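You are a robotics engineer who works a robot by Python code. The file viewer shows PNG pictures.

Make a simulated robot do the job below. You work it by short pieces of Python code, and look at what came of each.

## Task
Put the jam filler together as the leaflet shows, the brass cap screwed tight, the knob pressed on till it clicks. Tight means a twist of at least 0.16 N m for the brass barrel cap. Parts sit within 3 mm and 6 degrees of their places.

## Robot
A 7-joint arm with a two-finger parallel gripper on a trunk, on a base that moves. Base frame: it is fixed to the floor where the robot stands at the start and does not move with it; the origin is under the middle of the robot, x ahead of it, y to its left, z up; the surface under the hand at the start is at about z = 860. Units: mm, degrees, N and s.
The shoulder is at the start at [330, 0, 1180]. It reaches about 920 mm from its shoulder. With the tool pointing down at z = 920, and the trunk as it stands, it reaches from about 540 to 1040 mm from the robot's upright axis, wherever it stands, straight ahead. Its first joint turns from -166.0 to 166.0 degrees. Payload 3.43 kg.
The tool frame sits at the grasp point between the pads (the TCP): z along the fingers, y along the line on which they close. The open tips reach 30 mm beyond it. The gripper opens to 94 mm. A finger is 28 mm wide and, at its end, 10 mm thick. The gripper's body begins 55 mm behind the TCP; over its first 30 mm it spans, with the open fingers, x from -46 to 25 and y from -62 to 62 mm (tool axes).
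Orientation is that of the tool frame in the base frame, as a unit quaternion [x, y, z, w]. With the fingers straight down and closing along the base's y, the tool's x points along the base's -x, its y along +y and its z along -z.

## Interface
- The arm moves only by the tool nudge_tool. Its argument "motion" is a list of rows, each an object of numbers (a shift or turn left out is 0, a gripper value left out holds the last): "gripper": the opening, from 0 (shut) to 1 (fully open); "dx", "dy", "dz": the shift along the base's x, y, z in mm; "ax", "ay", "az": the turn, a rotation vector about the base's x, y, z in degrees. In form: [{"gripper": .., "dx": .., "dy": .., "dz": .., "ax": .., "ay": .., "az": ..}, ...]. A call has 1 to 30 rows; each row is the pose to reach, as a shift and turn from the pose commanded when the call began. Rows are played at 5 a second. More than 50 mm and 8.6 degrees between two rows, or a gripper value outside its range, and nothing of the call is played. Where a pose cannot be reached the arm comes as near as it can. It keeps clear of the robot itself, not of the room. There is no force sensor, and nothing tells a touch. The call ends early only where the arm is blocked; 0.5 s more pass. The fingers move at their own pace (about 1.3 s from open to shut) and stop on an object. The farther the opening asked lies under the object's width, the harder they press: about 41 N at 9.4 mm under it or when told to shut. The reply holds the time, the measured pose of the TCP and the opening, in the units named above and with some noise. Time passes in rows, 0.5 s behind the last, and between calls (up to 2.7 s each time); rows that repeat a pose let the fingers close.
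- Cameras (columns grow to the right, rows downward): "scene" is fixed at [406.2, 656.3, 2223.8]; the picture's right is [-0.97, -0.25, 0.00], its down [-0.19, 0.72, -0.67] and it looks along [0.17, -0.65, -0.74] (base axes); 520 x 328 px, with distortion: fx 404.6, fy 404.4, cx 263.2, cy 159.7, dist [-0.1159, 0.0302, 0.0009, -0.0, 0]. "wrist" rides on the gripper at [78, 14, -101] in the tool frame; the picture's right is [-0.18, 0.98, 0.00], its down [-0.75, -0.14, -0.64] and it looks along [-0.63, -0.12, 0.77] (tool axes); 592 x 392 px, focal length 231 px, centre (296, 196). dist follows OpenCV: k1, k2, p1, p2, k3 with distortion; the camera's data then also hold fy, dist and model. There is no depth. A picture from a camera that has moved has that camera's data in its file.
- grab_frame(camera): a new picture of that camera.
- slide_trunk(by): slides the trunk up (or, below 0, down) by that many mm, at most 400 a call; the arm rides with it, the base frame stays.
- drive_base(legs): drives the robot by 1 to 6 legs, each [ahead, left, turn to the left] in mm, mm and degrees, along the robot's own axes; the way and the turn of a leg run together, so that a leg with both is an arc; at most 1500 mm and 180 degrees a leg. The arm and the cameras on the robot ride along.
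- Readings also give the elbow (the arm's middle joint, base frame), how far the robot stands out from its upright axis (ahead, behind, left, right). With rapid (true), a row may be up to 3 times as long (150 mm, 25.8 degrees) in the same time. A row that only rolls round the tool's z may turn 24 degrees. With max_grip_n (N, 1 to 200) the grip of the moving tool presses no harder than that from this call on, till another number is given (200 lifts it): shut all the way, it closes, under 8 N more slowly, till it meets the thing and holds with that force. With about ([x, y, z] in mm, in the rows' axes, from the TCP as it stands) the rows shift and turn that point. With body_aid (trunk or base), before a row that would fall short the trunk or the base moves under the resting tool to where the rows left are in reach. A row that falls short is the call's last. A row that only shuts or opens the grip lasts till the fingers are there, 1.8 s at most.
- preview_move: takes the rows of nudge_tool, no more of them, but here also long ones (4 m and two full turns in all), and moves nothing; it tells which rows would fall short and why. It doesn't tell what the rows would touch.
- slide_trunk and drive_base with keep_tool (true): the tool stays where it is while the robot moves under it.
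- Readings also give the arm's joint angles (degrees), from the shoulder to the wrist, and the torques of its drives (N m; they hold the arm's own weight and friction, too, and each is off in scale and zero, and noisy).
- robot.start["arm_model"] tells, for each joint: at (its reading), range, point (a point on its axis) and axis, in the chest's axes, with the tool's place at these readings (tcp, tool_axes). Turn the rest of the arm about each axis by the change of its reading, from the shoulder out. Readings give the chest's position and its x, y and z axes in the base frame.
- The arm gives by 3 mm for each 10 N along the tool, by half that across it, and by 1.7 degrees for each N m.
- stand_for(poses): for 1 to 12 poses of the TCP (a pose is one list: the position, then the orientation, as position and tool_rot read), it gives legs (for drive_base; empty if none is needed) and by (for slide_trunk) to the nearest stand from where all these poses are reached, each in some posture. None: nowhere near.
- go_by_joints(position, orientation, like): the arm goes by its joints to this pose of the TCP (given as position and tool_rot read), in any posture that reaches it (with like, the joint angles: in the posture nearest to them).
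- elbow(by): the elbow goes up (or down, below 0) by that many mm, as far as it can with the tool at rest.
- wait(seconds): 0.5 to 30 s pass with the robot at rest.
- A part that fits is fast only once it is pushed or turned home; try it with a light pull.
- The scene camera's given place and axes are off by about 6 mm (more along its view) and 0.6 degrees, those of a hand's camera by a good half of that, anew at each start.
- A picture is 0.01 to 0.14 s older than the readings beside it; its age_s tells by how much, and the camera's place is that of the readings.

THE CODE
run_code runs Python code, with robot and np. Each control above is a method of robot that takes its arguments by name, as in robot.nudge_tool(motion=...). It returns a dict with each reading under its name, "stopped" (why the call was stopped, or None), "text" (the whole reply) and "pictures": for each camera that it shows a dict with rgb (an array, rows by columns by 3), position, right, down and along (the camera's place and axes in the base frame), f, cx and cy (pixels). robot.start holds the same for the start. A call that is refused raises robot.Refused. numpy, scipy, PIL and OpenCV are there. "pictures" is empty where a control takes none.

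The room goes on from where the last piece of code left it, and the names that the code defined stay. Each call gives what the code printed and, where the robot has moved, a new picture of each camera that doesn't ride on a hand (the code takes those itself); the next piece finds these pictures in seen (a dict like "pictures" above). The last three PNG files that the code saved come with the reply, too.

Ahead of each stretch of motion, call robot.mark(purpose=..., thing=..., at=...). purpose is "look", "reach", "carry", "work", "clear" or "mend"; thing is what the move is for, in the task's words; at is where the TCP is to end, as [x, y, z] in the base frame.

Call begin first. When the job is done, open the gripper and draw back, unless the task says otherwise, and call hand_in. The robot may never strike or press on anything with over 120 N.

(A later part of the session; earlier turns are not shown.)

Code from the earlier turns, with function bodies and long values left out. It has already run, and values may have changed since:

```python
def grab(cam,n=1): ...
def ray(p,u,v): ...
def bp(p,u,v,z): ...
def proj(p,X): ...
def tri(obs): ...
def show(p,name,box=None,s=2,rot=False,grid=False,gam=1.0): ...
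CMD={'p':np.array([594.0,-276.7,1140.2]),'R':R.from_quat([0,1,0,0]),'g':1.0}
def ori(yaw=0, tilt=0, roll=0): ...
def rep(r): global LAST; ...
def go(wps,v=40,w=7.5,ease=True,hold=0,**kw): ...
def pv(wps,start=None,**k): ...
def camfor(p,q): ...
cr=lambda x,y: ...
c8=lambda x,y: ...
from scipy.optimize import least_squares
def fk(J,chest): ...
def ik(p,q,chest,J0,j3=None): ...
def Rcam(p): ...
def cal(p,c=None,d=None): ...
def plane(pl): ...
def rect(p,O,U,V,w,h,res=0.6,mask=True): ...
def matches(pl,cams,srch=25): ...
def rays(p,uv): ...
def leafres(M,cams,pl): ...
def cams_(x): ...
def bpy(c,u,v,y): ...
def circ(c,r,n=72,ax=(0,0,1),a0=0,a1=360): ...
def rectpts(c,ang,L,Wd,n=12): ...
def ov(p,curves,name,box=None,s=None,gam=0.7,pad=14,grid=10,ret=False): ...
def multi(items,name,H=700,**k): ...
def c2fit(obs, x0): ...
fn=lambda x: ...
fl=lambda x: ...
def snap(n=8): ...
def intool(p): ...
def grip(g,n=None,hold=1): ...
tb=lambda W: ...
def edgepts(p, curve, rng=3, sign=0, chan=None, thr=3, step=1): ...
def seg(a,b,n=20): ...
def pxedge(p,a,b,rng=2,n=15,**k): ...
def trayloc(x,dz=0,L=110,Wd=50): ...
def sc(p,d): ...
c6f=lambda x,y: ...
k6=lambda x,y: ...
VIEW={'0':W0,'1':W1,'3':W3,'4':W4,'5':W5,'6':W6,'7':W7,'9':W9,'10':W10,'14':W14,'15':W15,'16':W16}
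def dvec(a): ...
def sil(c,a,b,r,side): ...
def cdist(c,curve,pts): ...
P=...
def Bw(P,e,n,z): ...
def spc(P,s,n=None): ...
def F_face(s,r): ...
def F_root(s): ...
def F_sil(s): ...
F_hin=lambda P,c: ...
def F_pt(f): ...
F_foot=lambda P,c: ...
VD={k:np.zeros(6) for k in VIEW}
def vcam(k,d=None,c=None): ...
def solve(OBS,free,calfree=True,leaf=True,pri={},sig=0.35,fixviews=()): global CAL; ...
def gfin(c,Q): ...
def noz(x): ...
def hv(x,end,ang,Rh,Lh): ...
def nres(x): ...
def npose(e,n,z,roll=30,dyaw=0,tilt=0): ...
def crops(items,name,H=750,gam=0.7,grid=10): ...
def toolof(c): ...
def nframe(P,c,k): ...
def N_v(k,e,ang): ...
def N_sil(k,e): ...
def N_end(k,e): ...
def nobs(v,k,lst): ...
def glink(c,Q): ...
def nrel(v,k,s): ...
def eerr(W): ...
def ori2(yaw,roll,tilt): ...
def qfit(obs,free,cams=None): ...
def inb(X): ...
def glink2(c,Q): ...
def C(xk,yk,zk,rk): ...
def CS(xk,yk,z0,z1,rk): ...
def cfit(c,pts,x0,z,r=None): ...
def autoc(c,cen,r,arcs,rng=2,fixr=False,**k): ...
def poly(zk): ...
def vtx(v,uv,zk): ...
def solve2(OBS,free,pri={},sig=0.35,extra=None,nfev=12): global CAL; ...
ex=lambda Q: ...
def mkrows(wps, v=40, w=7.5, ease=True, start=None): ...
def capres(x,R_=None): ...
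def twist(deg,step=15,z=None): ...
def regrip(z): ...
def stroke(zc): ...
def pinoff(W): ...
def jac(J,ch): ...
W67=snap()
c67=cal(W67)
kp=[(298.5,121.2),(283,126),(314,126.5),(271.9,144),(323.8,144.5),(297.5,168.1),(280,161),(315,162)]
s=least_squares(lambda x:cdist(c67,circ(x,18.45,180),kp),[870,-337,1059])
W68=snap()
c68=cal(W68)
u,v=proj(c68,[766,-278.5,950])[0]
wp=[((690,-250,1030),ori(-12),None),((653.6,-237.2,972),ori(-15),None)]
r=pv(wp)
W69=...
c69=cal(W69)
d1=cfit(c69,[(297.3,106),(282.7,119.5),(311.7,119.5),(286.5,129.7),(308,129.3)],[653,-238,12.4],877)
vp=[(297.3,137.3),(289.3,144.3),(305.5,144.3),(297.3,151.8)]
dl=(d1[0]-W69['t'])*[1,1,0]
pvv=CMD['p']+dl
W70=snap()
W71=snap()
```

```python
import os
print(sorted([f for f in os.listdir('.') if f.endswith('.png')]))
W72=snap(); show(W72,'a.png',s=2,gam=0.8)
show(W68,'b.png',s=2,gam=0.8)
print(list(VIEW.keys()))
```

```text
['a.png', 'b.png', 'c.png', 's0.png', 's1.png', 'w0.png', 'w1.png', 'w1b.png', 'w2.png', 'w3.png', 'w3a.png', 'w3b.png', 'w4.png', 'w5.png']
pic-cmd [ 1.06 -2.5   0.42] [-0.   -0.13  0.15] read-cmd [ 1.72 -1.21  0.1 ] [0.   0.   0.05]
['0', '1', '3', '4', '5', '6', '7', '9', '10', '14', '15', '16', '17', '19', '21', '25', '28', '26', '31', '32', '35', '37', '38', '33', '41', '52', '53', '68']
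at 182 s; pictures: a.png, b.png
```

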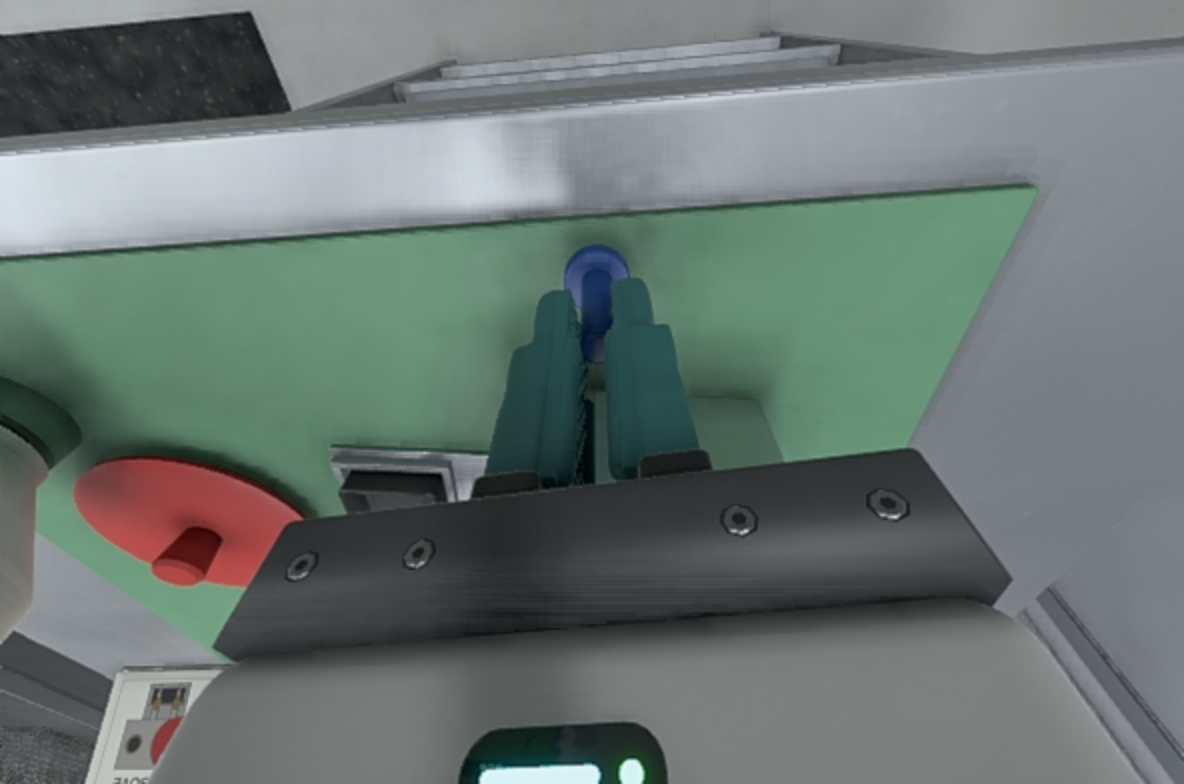

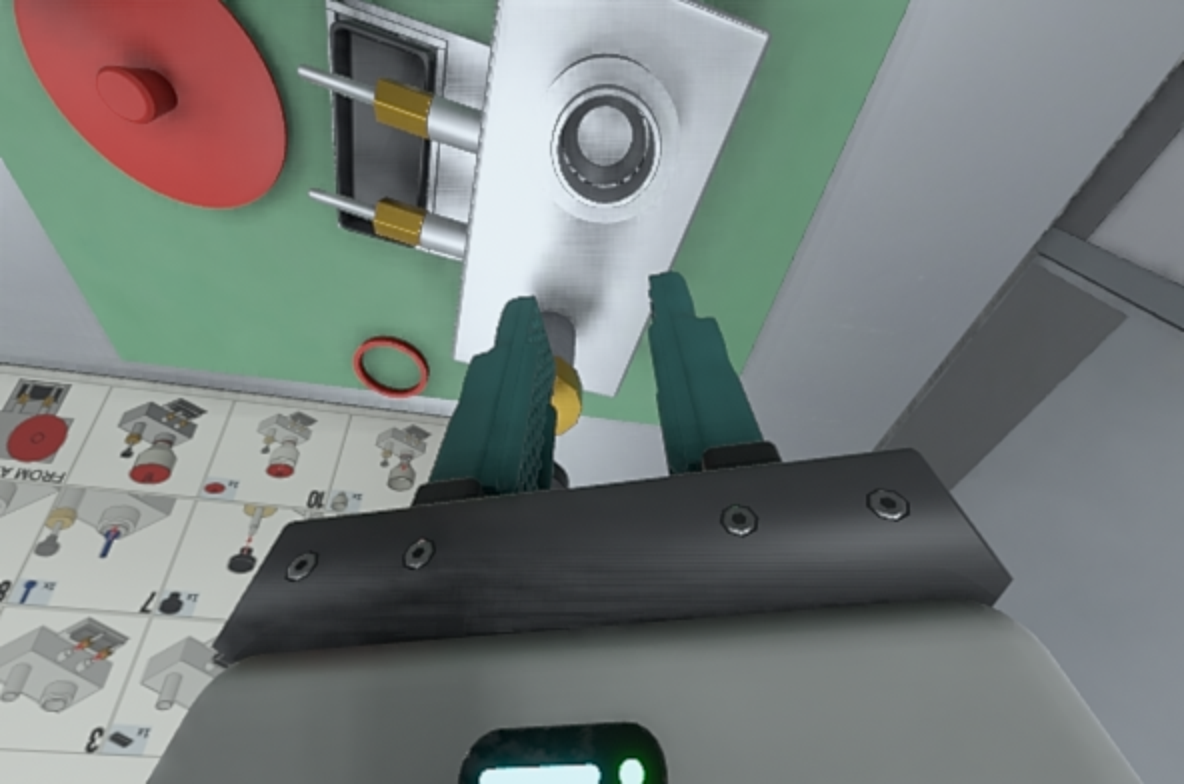

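```python
c=intool(W72)
ov(c,[circ([0,0,67.6],12.4,48),circ([0,0,60.6],12.4,48),circ([0,0,60.6],6,24),circ([0,0,16.6],6,24)],'a.png',box=(270,110,330,195),s=10)
c=cal(W72)
print(bp(c,298,138,877.2))
```

```text
[ 652.65436422 -239.61167249  877.2       ]
at 182 s; pictures: a.png
```

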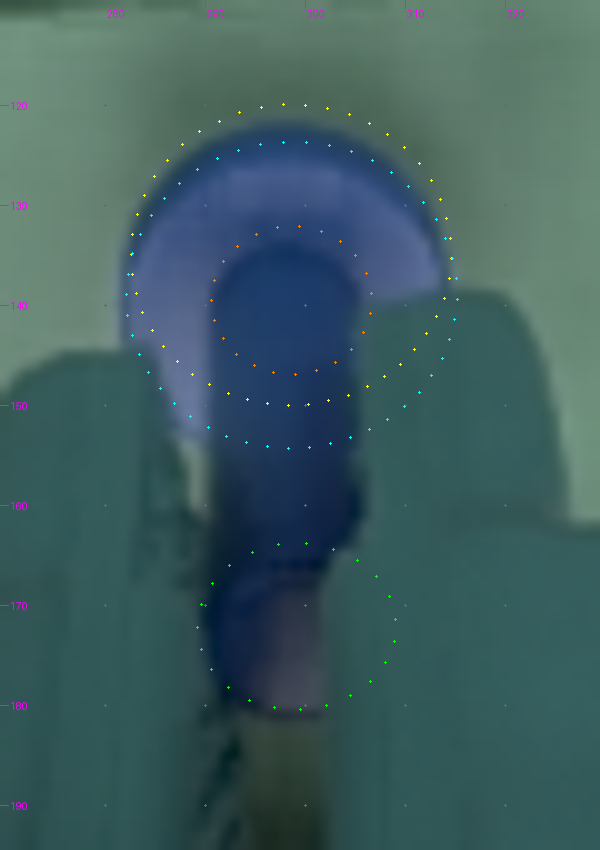

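```python
tg=np.array([763.9,-276.3,1013.])
robot.mark(purpose="carry",thing="blue valve",at=[763.9,-276.3,998])
wps=[([657,-239.5,995],None,None),([690,-251,1040],None,None),([745,-270,1050],None,None),([763.9,-276.3,1042],None,None),(tg,None,None)]
r=pv(wps,v=28)
if 'every row' in r['text']:
    go(wps,v=28)
    W73=snap()
    c=cal(W73)
    NK=np.array([765.9,-278.7,965.3])
    ov(c,[circ(NK,20.8),circ(NK,23.6),circ([*NK[:2],957.1],32.8)],'a.png',s=8)
    show(W73,'b.png',s=2,gam=.8)
```

```text
10 every row is in reach
t 184.1 pos [764.3, -277.4, 1012.8] err [ 0.4 -1.1 -0.2] rot err [ 0.11 -0.01  0.05] gap 10.8 stopped None
  J [44.9, 94.3, -89.2, 117.8, 94.2, -88.7, 88.0] T [1.1, 14.11, 7.08, -0.75, -1.36, 0.19, 0.19] elbow [569.4, -560.1, 1225.0] chest [281.6, -326.4, 1194.6]
pic-cmd [ 0.8  -1.15 -0.83] [-0.08  0.02  0.06] read-cmd [ 0.4 -1.1 -0.2] [ 0.11 -0.01  0.05]
at 184 s; pictures: scene, a.png, b.png
```

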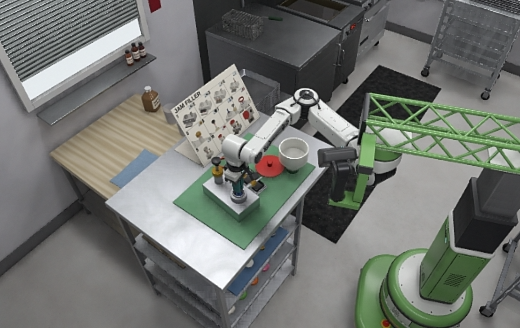

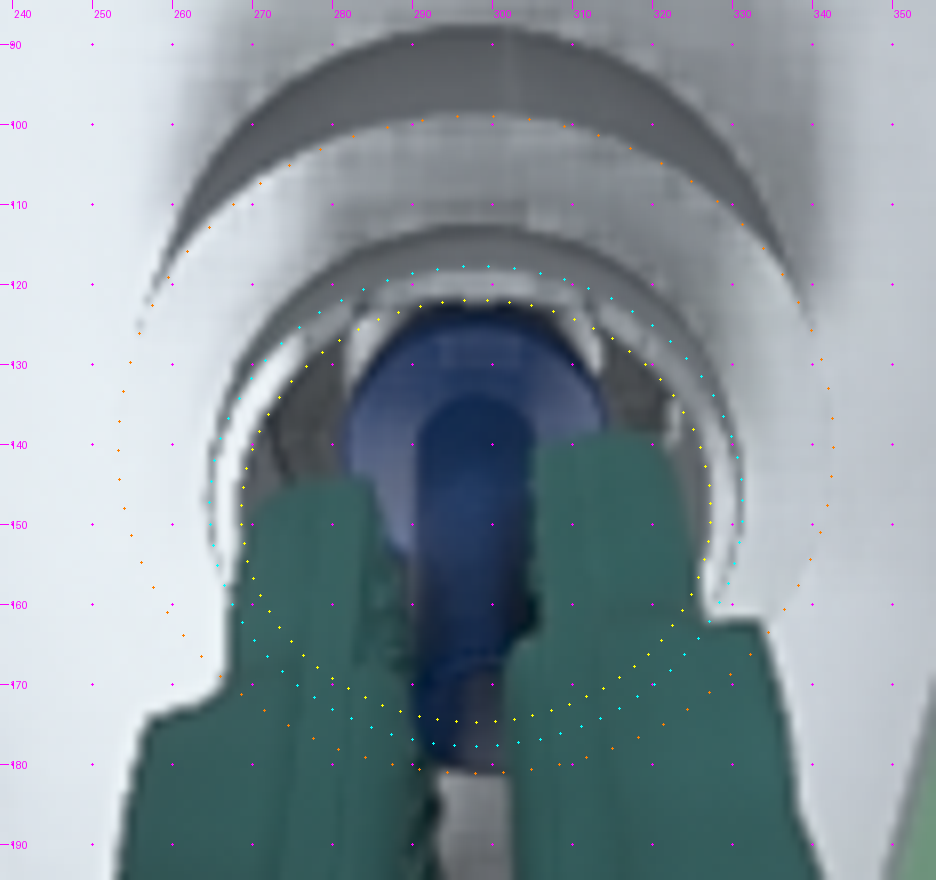

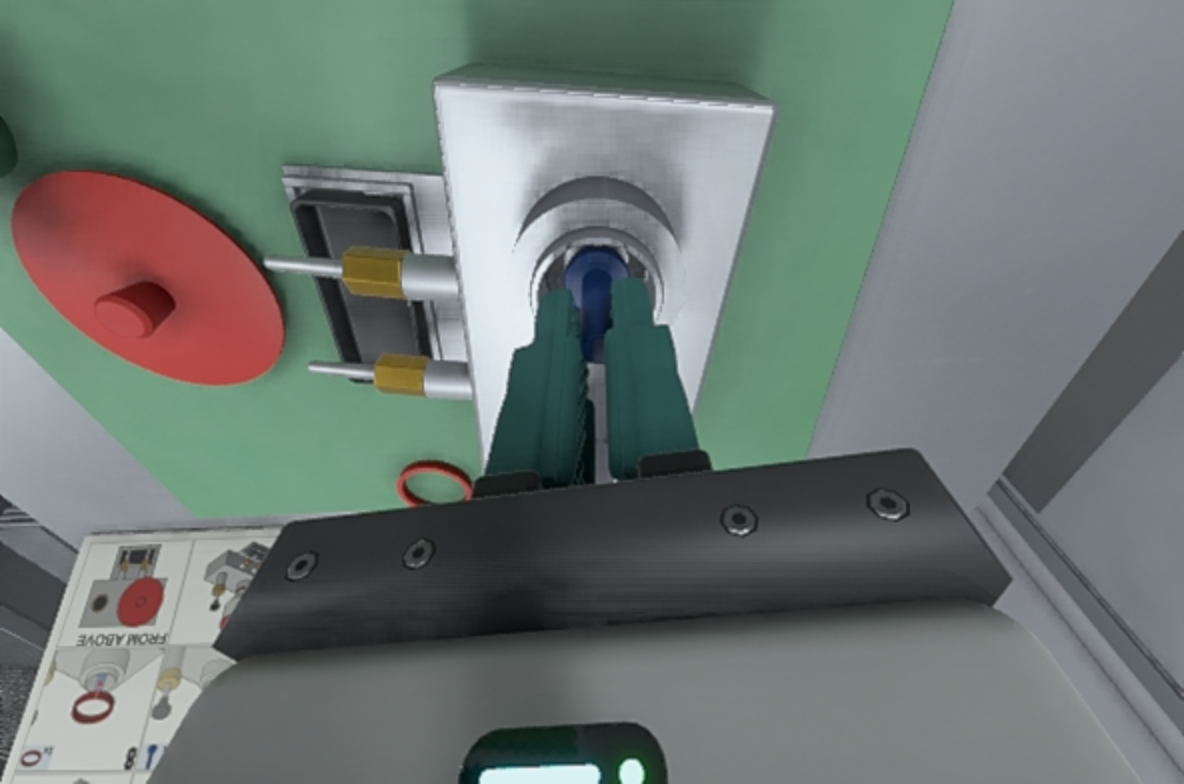

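```python
go([([763.9,-276.5,996.8],None,None)],v=5,hold=1)
W74=snap()
crops([(W73,(255,100,345,195)),(W74,(255,100,345,195))],'a.png',H=760)
```

```text
t 185.4 pos [764.1, -277.4, 997.5] err [ 0.2 -0.9  0.7] rot err [ 0.1  -0.13  0.05] gap 10.8 stopped None
  J [44.9, 93.2, -91.4, 117.9, 92.1, -87.3, 88.0] T [-0.02, 13.91, 6.78, -0.59, -1.04, 0.03, 0.12] elbow [570.7, -560.8, 1217.5] chest [281.5, -327.6, 1196.8]
pic-cmd [ 1.12 -1.28 -0.24] [-0.04  0.01  0.07] read-cmd [ 0.2 -0.9  0.7] [ 0.1  -0.13  0.05]
at 185 s; pictures: scene, a.png
```

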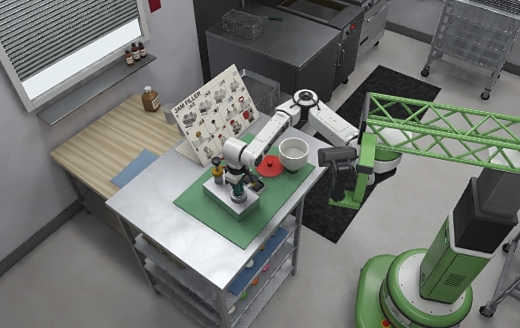

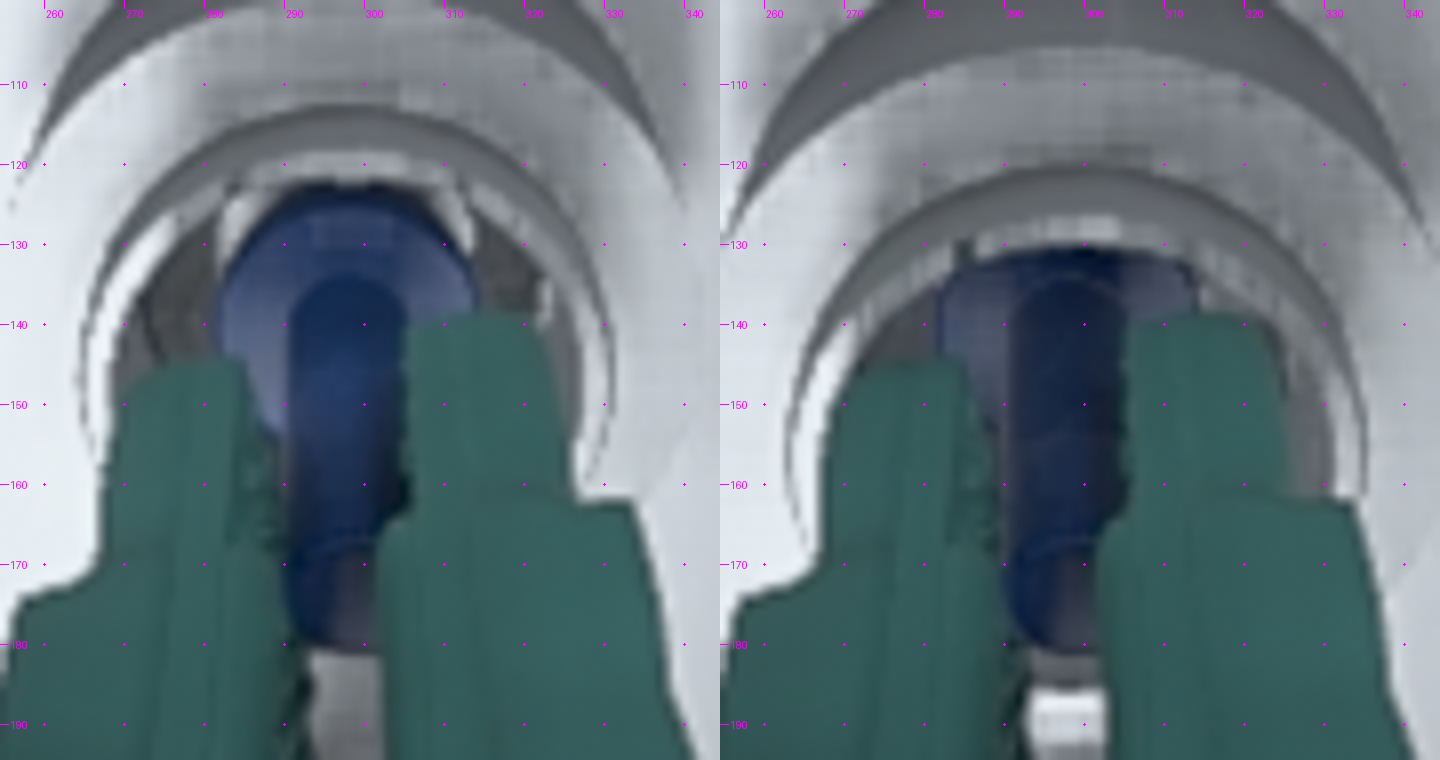

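```python
robot.mark(purpose="work",thing="blue valve",at=[763.9,-276.5,997])
go([([763.9,-276.5,992.5],None,None)],v=2.5,hold=1)
W75=snap()
crops([(W74,(255,100,345,195)),(W75,(255,100,345,195))],'a.png',H=760)
```

```text
t 186.3 pos [764.1, -277.6, 997.3] err [ 0.2 -1.1  4.8] rot err [ 0.1  -0.13  0.05] gap 10.8 stopped None
  J [45.0, 93.1, -91.4, 117.9, 91.9, -87.3, 87.9] T [-0.15, 11.76, 3.51, -0.83, -0.71, 0.28, 0.13] elbow [569.1, -561.7, 1215.4] chest [281.1, -327.7, 1197.1]
pic-cmd [ 1.08 -1.48  3.83] [ 0.01 -0.07  0.07] read-cmd [ 0.2 -1.1  4.8] [ 0.1  -0.13  0.05]
at 186 s; pictures: scene, a.png
```

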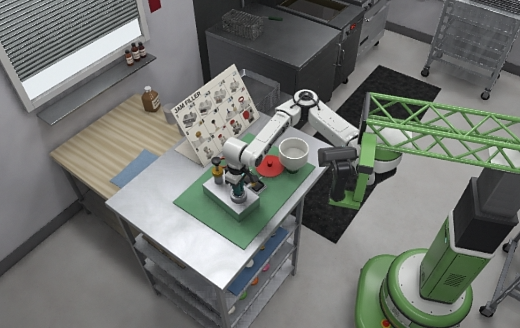

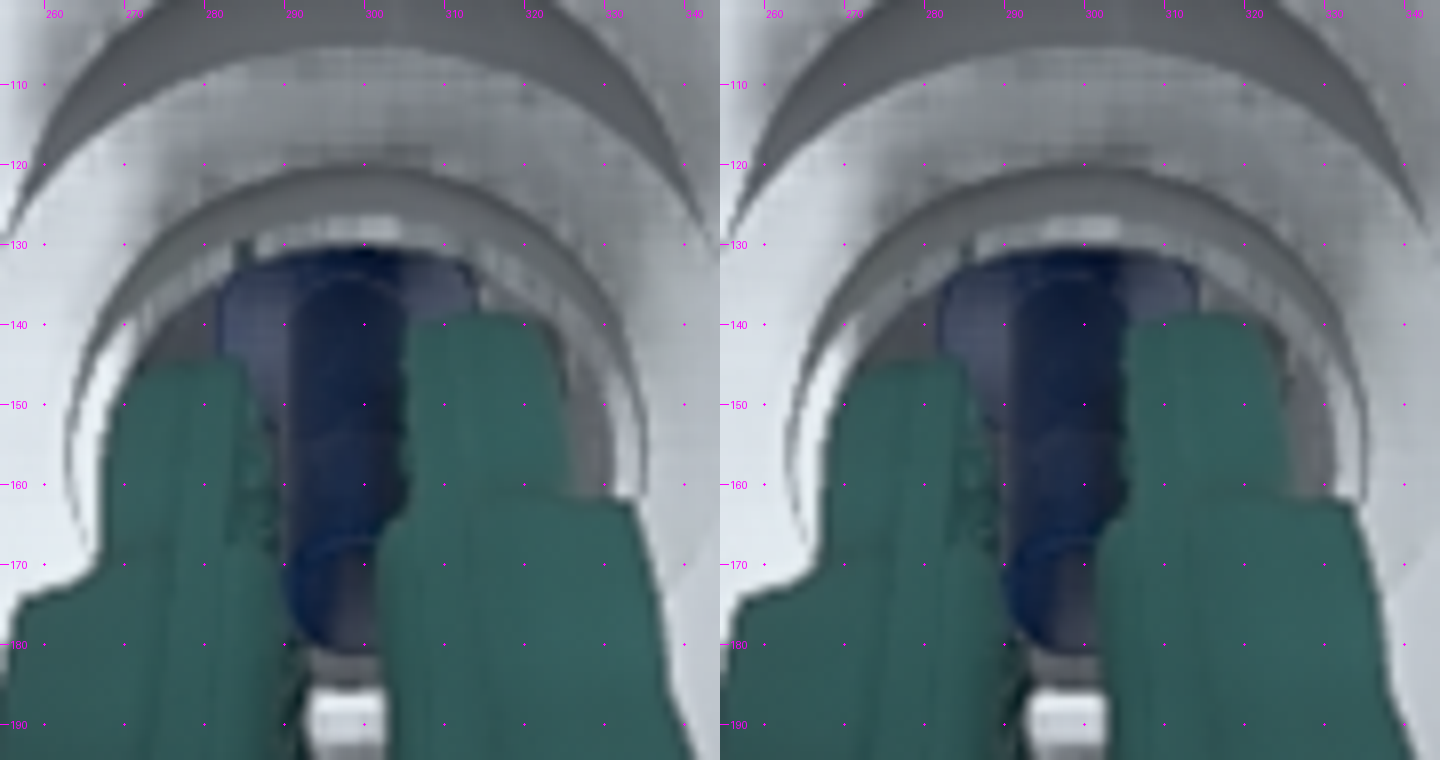

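```python
RG=np.array([904,-488.5,878.])
its=[]
for k in VIEW:
    c=vcam(k); 
    if (RG-c['position'])@c['along']<=0: continue
    uv=proj(c,RG)[0]; 
    if 0<uv[0]<592 and 0<uv[1]<392: print(k,uv.round(0),np.linalg.norm(RG-c['position']).round(0),c['position'].round(0))
def rb(k,h=30):
    c=vcam(k);uv=proj(c,RG)[0].astype(int);return (c,(uv[0]-h,uv[1]-h,uv[0]+h,uv[1]+h))
crops([rb(k) for k in ('5','6','28')],'a.png',H=600)
crops([rb(k) for k in ('41','53','68')],'b.png',H=600)
```

```text
0 [234. 236.] 576.0 [ 517. -264. 1240.]
4 [270. 181.] 337.0 [ 710. -534. 1149.]
5 [270. 181.] 337.0 [ 710. -534. 1150.]
6 [310. 209.] 270.0 [ 814. -649. 1076.]
7 [312. 257.] 229.0 [ 811. -650. 1011.]
9 [328. 264.] 299.0 [ 690. -362. 1045.]
10 [329. 282.] 290.0 [ 690. -358. 1023.]
14 [331. 287.] 285.0 [ 690. -359. 1014.]
15 [327. 254.] 309.0 [ 691. -359. 1060.]
28 [ 99. 265.] 209.0 [ 759. -545. 1016.]
31 [100. 189.] 216.0 [ 790. -531. 1056.]
38 [564. 235.] 414.0 [ 839. -120. 1055.]
41 [411. 105.] 363.0 [ 942. -308. 1190.]
52 [196. 129.] 367.0 [ 794. -326. 1188.]
53 [503. 184.] 296.0 [ 738. -658. 1055.]
68 [195. 184.] 418.0 [ 719. -274. 1185.]
at 186 s; pictures: a.png, b.png
```

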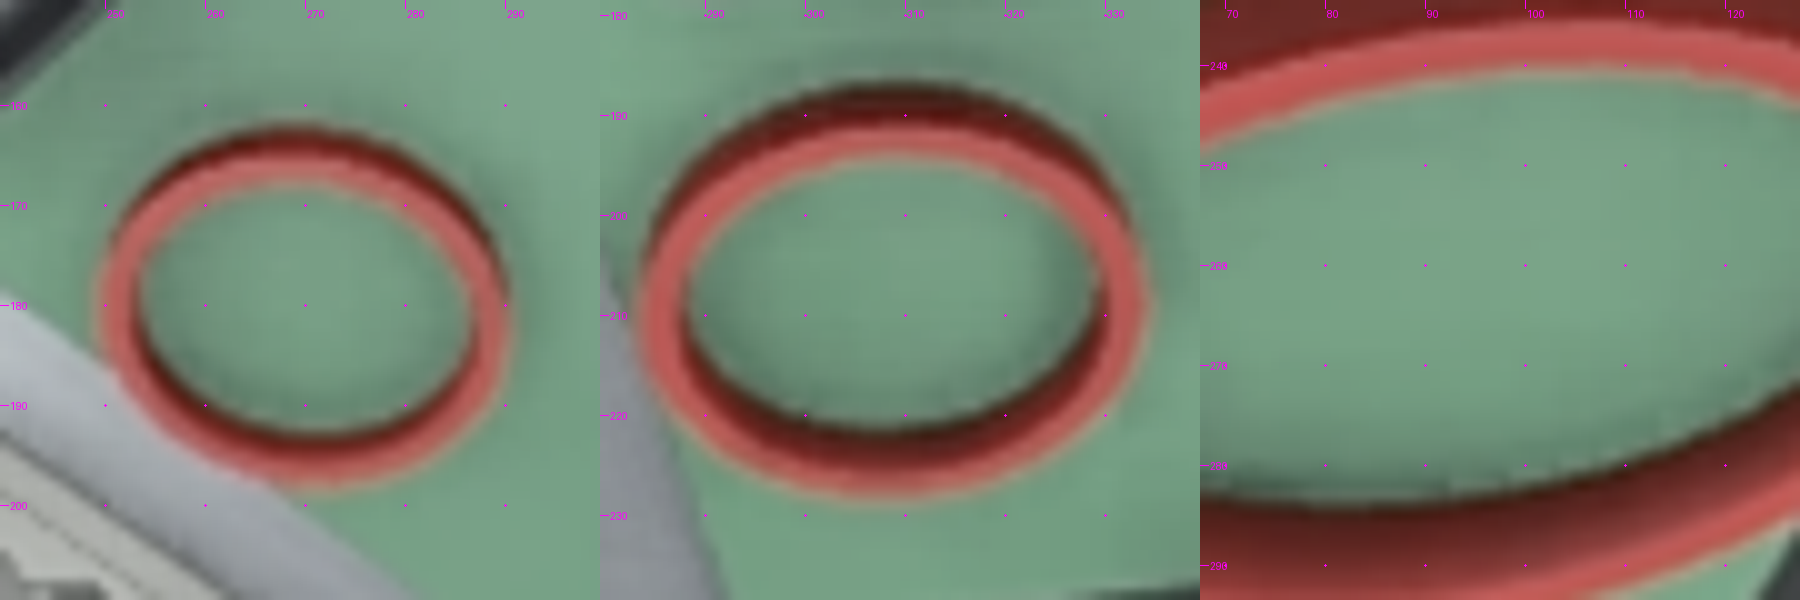

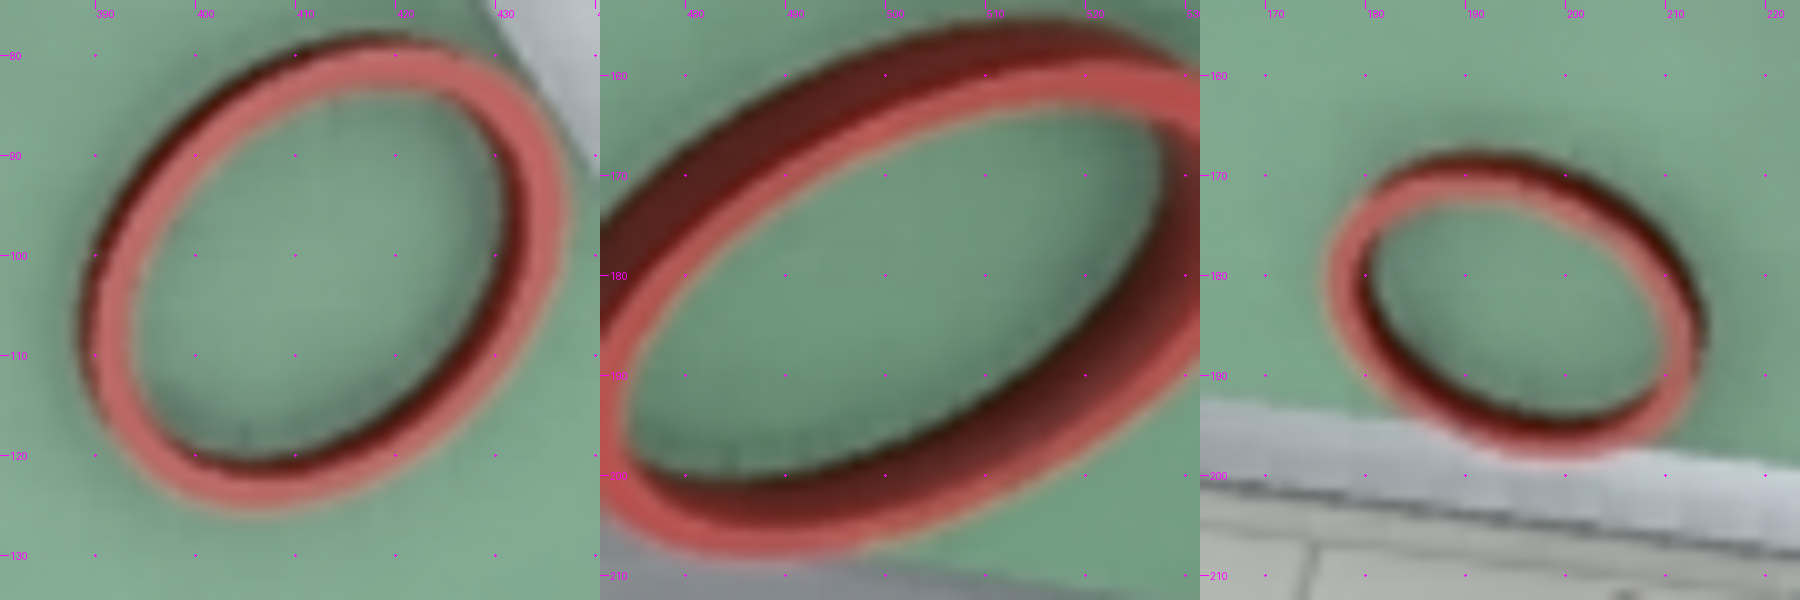

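```python
P.update(rx=904.,ry=-488.5,rz=878.5,rRo=28.6,rRi=24.2,rz0=870.2)
def ringobs(keys,rng=2.5,cams=None):
    obs=[]
    for k in keys:
        c=vcam(k);cen=np.array([P['rx'],P['ry']]);d=c['position'][:2]-cen;a=np.degrees(np.arctan2(d[1],d[0]))
        for zk,rk,a0,a1 in [('rz','rRo',a-175,a+175),('rz','rRi',a-175,a+175),('rz0','rRo',a-55,a+55),('rz0','rRi',a+125,a+235)]:
            pts=edgepts(c,circ([*cen,P[zk]],P[rk],max(8,int((a1-a0)/8)),a0=a0,a1=a1),rng,thr=6)
            if len(pts): obs.append((k,C('rx','ry',zk,rk),pts))
    return obs
keys=['5','6','28','31','41','52','53','68']
for rng in (1.6,1.2,1.0):
    qfit(ringobs(keys,rng),['rx','ry','rz','rRo','rRi','rz0'])
def ringc(): return [circ([P['rx'],P['ry'],P['rz']],P['rRo'],48),circ([P['rx'],P['ry'],P['rz']],P['rRi'],48),circ([P['rx'],P['ry'],P['rz0']],P['rRo'],48)]
multi([(vcam(k),ringc()) for k in ('6','31')],'a.png',H=600,pad=6)
multi([(vcam(k),ringc()) for k in ('41','68')],'b.png',H=600,pad=6)
multi([(cal(W73),ringc())],'c.png',H=500,pad=6)
```

```text
{'rx': 904.36, 'ry': -488.57, 'rz': 878.35, 'rRo': 28.08, 'rRi': 24.07, 'rz0': 870.46} rms 0.75 max 2.3
{'rx': 904.52, 'ry': -488.62, 'rz': 878.19, 'rRo': 27.83, 'rRi': 23.89, 'rz0': 870.32} rms 0.53 max 1.4
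{'rx': 904.56, 'ry': -488.64, 'rz': 878.16, 'rRo': 27.73, 'rRi': 23.79, 'rz0': 870.17} rms 0.45 max 1.0
at 186 s; pictures: a.png, b.png, c.png
```

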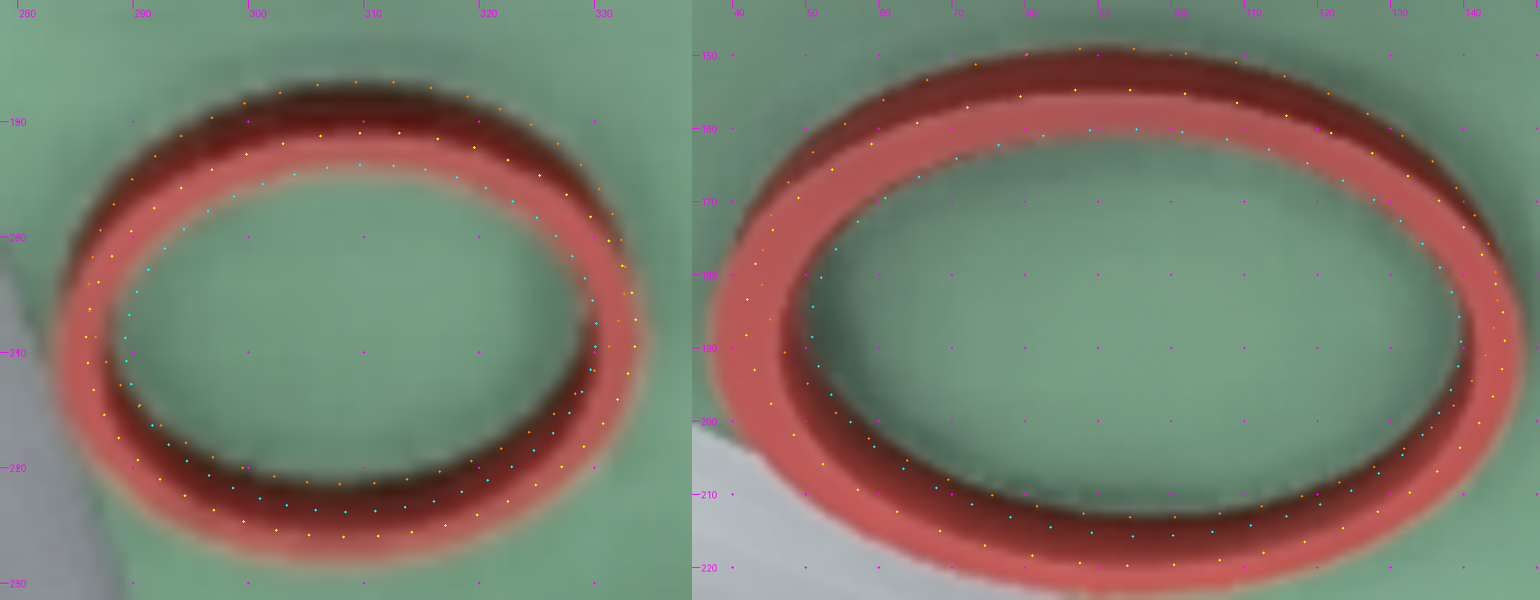

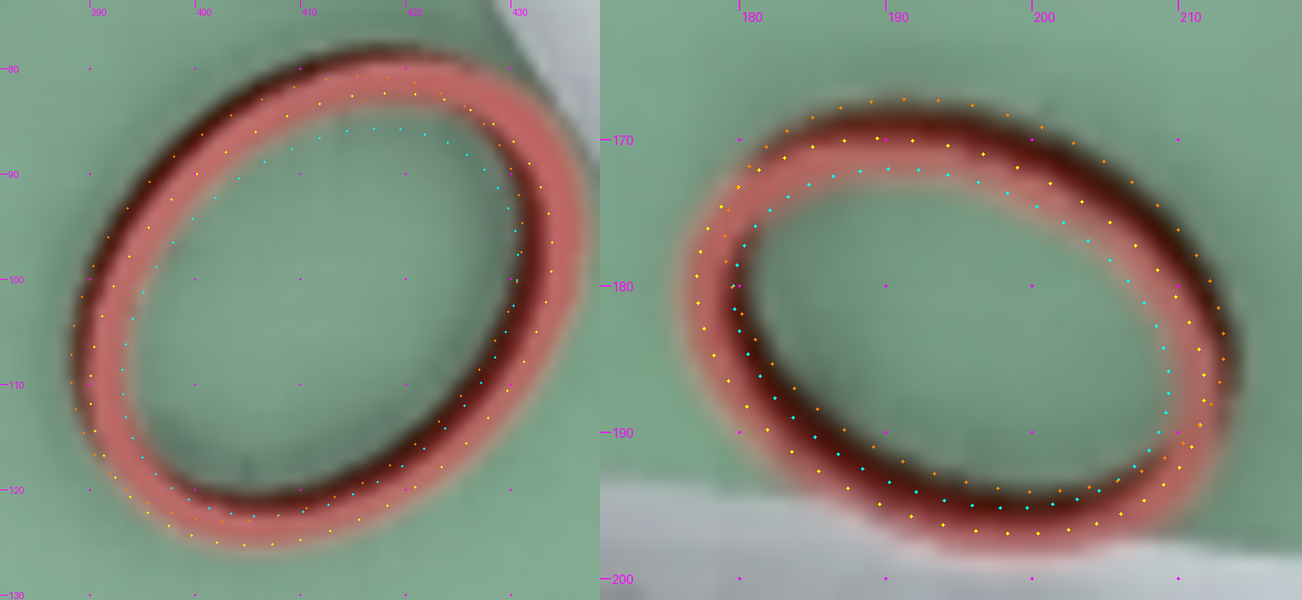

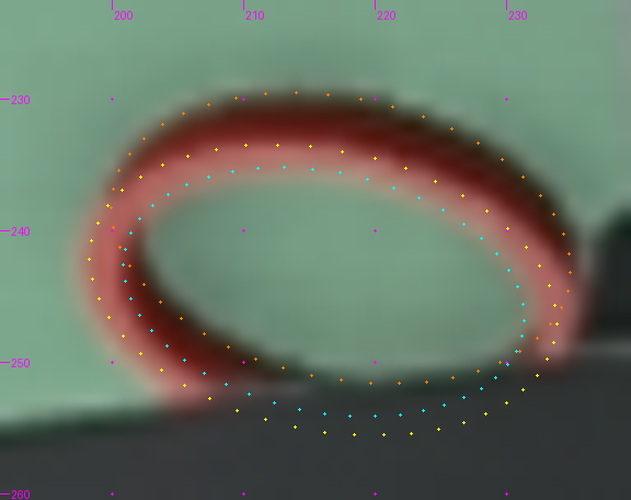

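```python
P.update(rx=906.,ry=-488.,rz=878.5,rRo=30,rRi=25,rz0=870.2)
for rng in (1.8,1.4,1.2,1.0):
    qfit(ringobs(keys,rng),['rx','ry','rz','rRo','rRi','rz0'])
multi([(vcam(k),ringc()) for k in ('6','31')],'a.png',H=600,pad=6)
multi([(vcam(k),ringc()) for k in ('41','68')],'b.png',H=600,pad=6)
multi([(cal(W73),ringc()),(vcam('28'),ringc())],'c.png',H=500,pad=6)
```

```text
{'rx': 906.12, 'ry': -488.37, 'rz': 879.04, 'rRo': 29.49, 'rRi': 25.24, 'rz0': 870.9} rms 0.36 max 2.0
{'rx': 906.1, 'ry': -488.42, 'rz': 879.13, 'rRo': 29.47, 'rRi': 25.25, 'rz0': 870.92} rms 0.34 max 1.2
{'rx': 906.09, 'ry': -488.43, 'rz': 879.15, 'rRo': 29.46, 'rRi': 25.24, 'rz0': 870.93} rms 0.32 max 0.9
{'rx': 906.08, 'ry': -488.43, 'rz': 879.15, 'rRo': 29.46, 'rRi': 25.24, 'rz0': 870.94} rms 0.31 max 0.8
at 186 s; pictures: a.png, b.png, c.png
```

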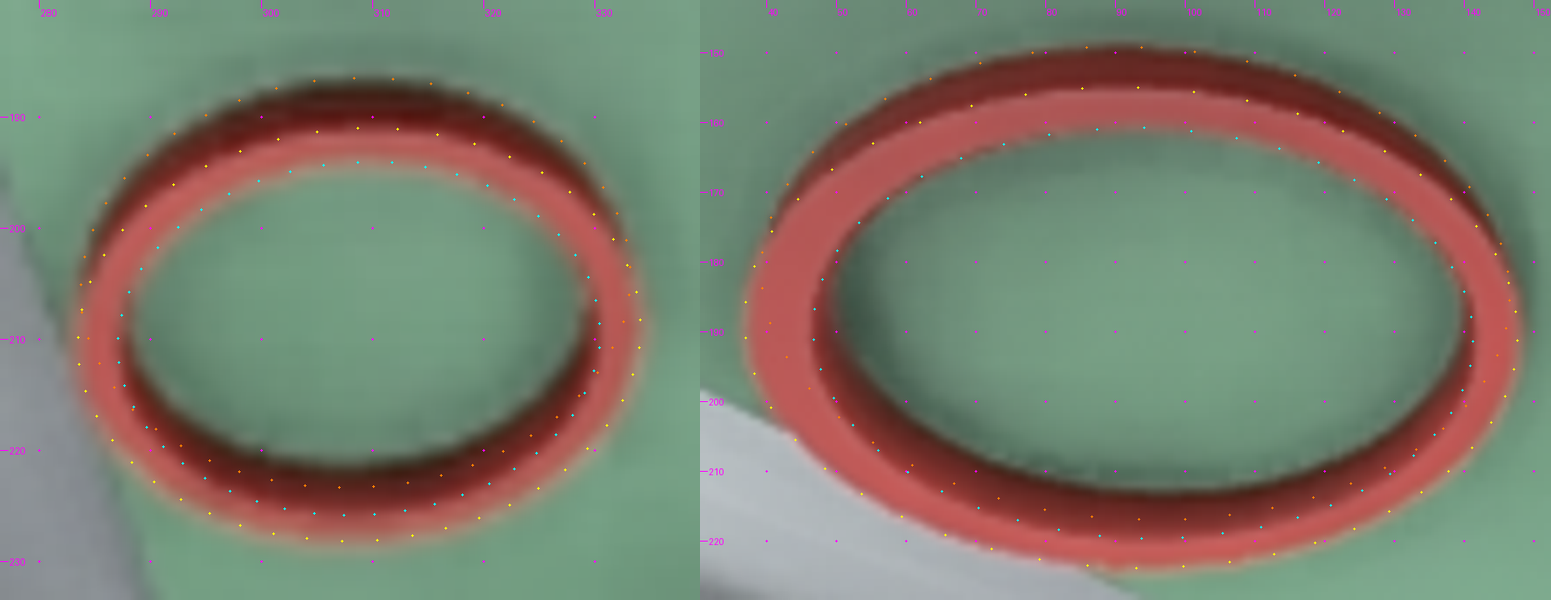

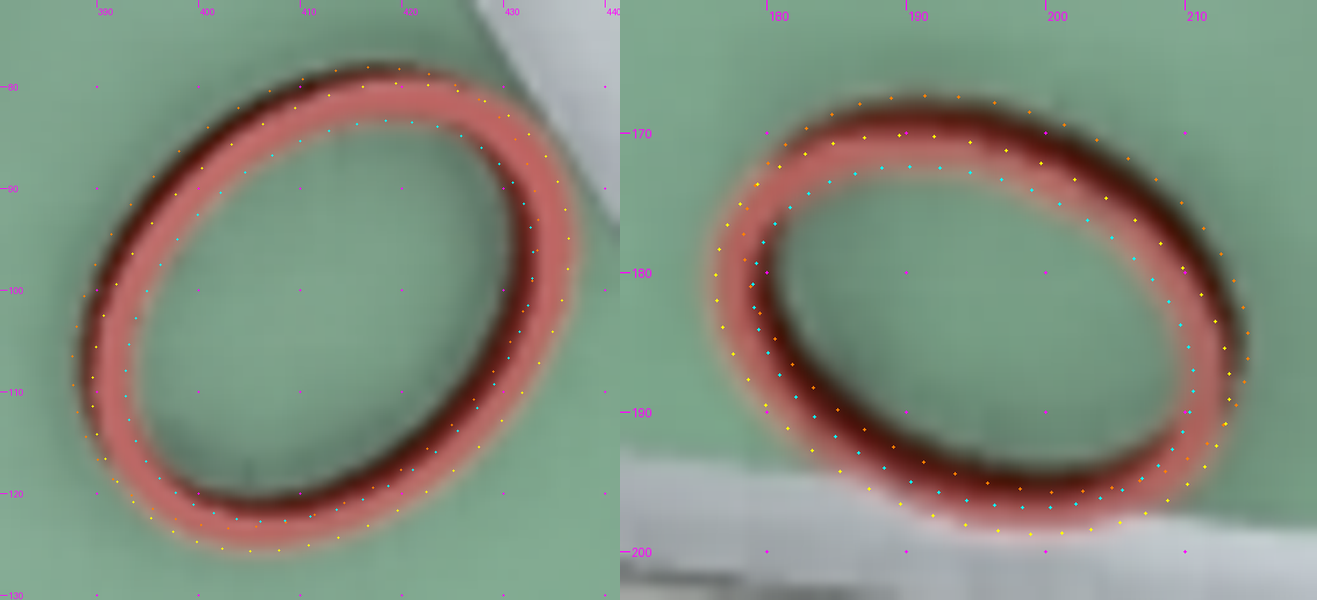

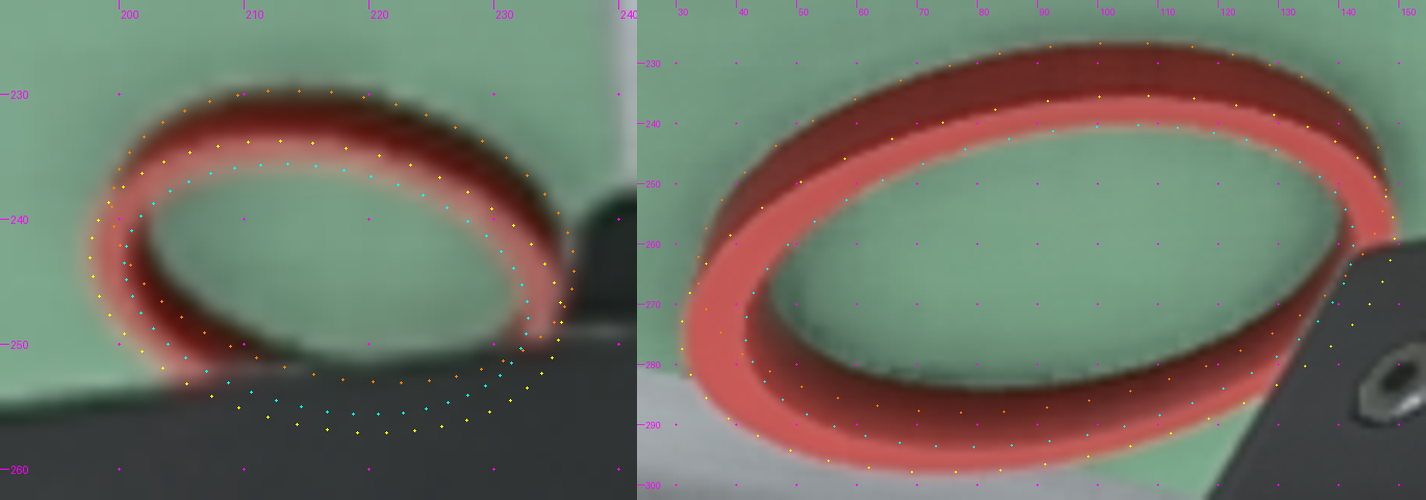

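```python
c=vcam('68')
for u,v in [(0,181),(100,196),(200,206)]: print(bp(c,u,v,868).round(0),inb(bp(c,u,v,868)))
show(W68,'a.png',box=(0,150,260,392),s=4,grid=20)
```

```text
[ 833. -817.  868.] [ 271.44821328 -317.06490092  868.        ]
[ 898. -675.  868.] [ 258.85751655 -161.09011825  868.        ]
[ 959. -511.  868.] [231.81252468  11.33064363 868.        ]
at 186 s; pictures: a.png
```

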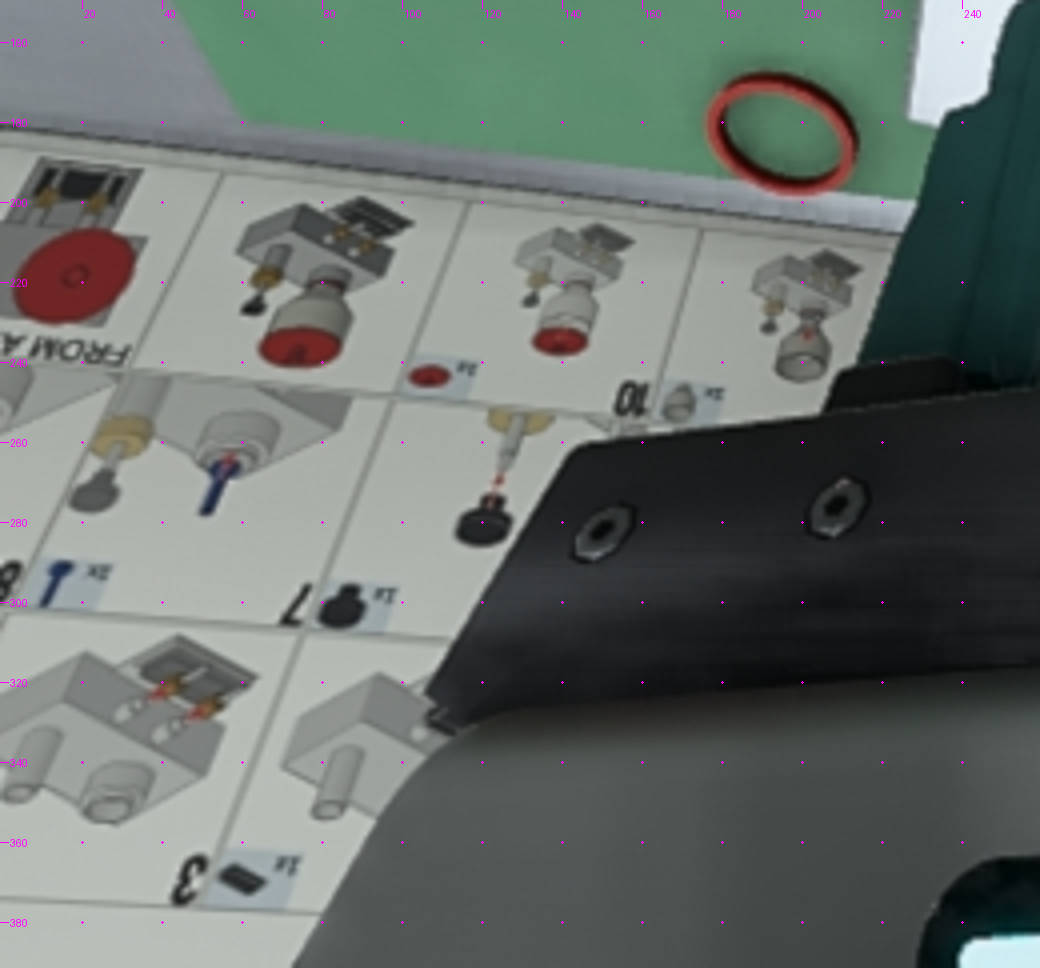

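```python
robot.mark(purpose="clear",thing="blue valve",at=[763,-279,1030])
go([([763.9,-276.5,998.0],None,0.33)],v=10,hold=2,ease=False)
robot.mark(purpose="reach",thing="red ring",at=[906,-488,902])
wps=[([763.5,-277.5,1022],None,None),([761,-310,1042],ori(-17),None),([764,-385,1043],ori(-20),0.84),([835,-460,1012],ori(-22),None),([897,-484,965],None,None),([905.4,-486.8,935],None,None)]
r=pv(wps,v=36)
if 'every row' in r['text']:
    go(wps,v=36)
    W76=snap()
    ov(cal(W76),ringc(),'a.png',pad=40);show(W76,'b.png',s=2,gam=.8)
```

```text
t 187.3 pos [764.8, -278.5, 998.2] err [ 0.9 -2.   0.2] rot err [ 0.1  -0.13  0.05] gap 30.5 stopped None
  J [45.0, 93.2, -91.2, 118.0, 92.2, -87.4, 88.0] T [0.24, 14.22, 6.77, -0.55, -1.12, -0.05, 0.1] elbow [570.6, -563.4, 1216.1] chest [281.5, -327.6, 1196.8]
11 every row is in reach
t 190.1 pos [905.8, -489.8, 934.3] err [ 0.4 -3.  -0.7] rot err [ 0.04  0.22 -0.01] gap 78.6 stopped None
  J [44.9, 86.5, -94.0, 74.0, 87.8, -85.3, 51.4] T [1.07, 18.49, 5.77, 0.36, -1.32, 0.13, 0.18] elbow [570.4, -562.0, 1169.2] chest [281.6, -328.2, 1193.5]
pic-cmd [ 0.77 -2.94 -1.67] [-0.01  0.19  0.07] read-cmd [ 0.4 -3.  -0.7] [ 0.04  0.22 -0.01]
at 190 s; pictures: scene, a.png, b.png
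```

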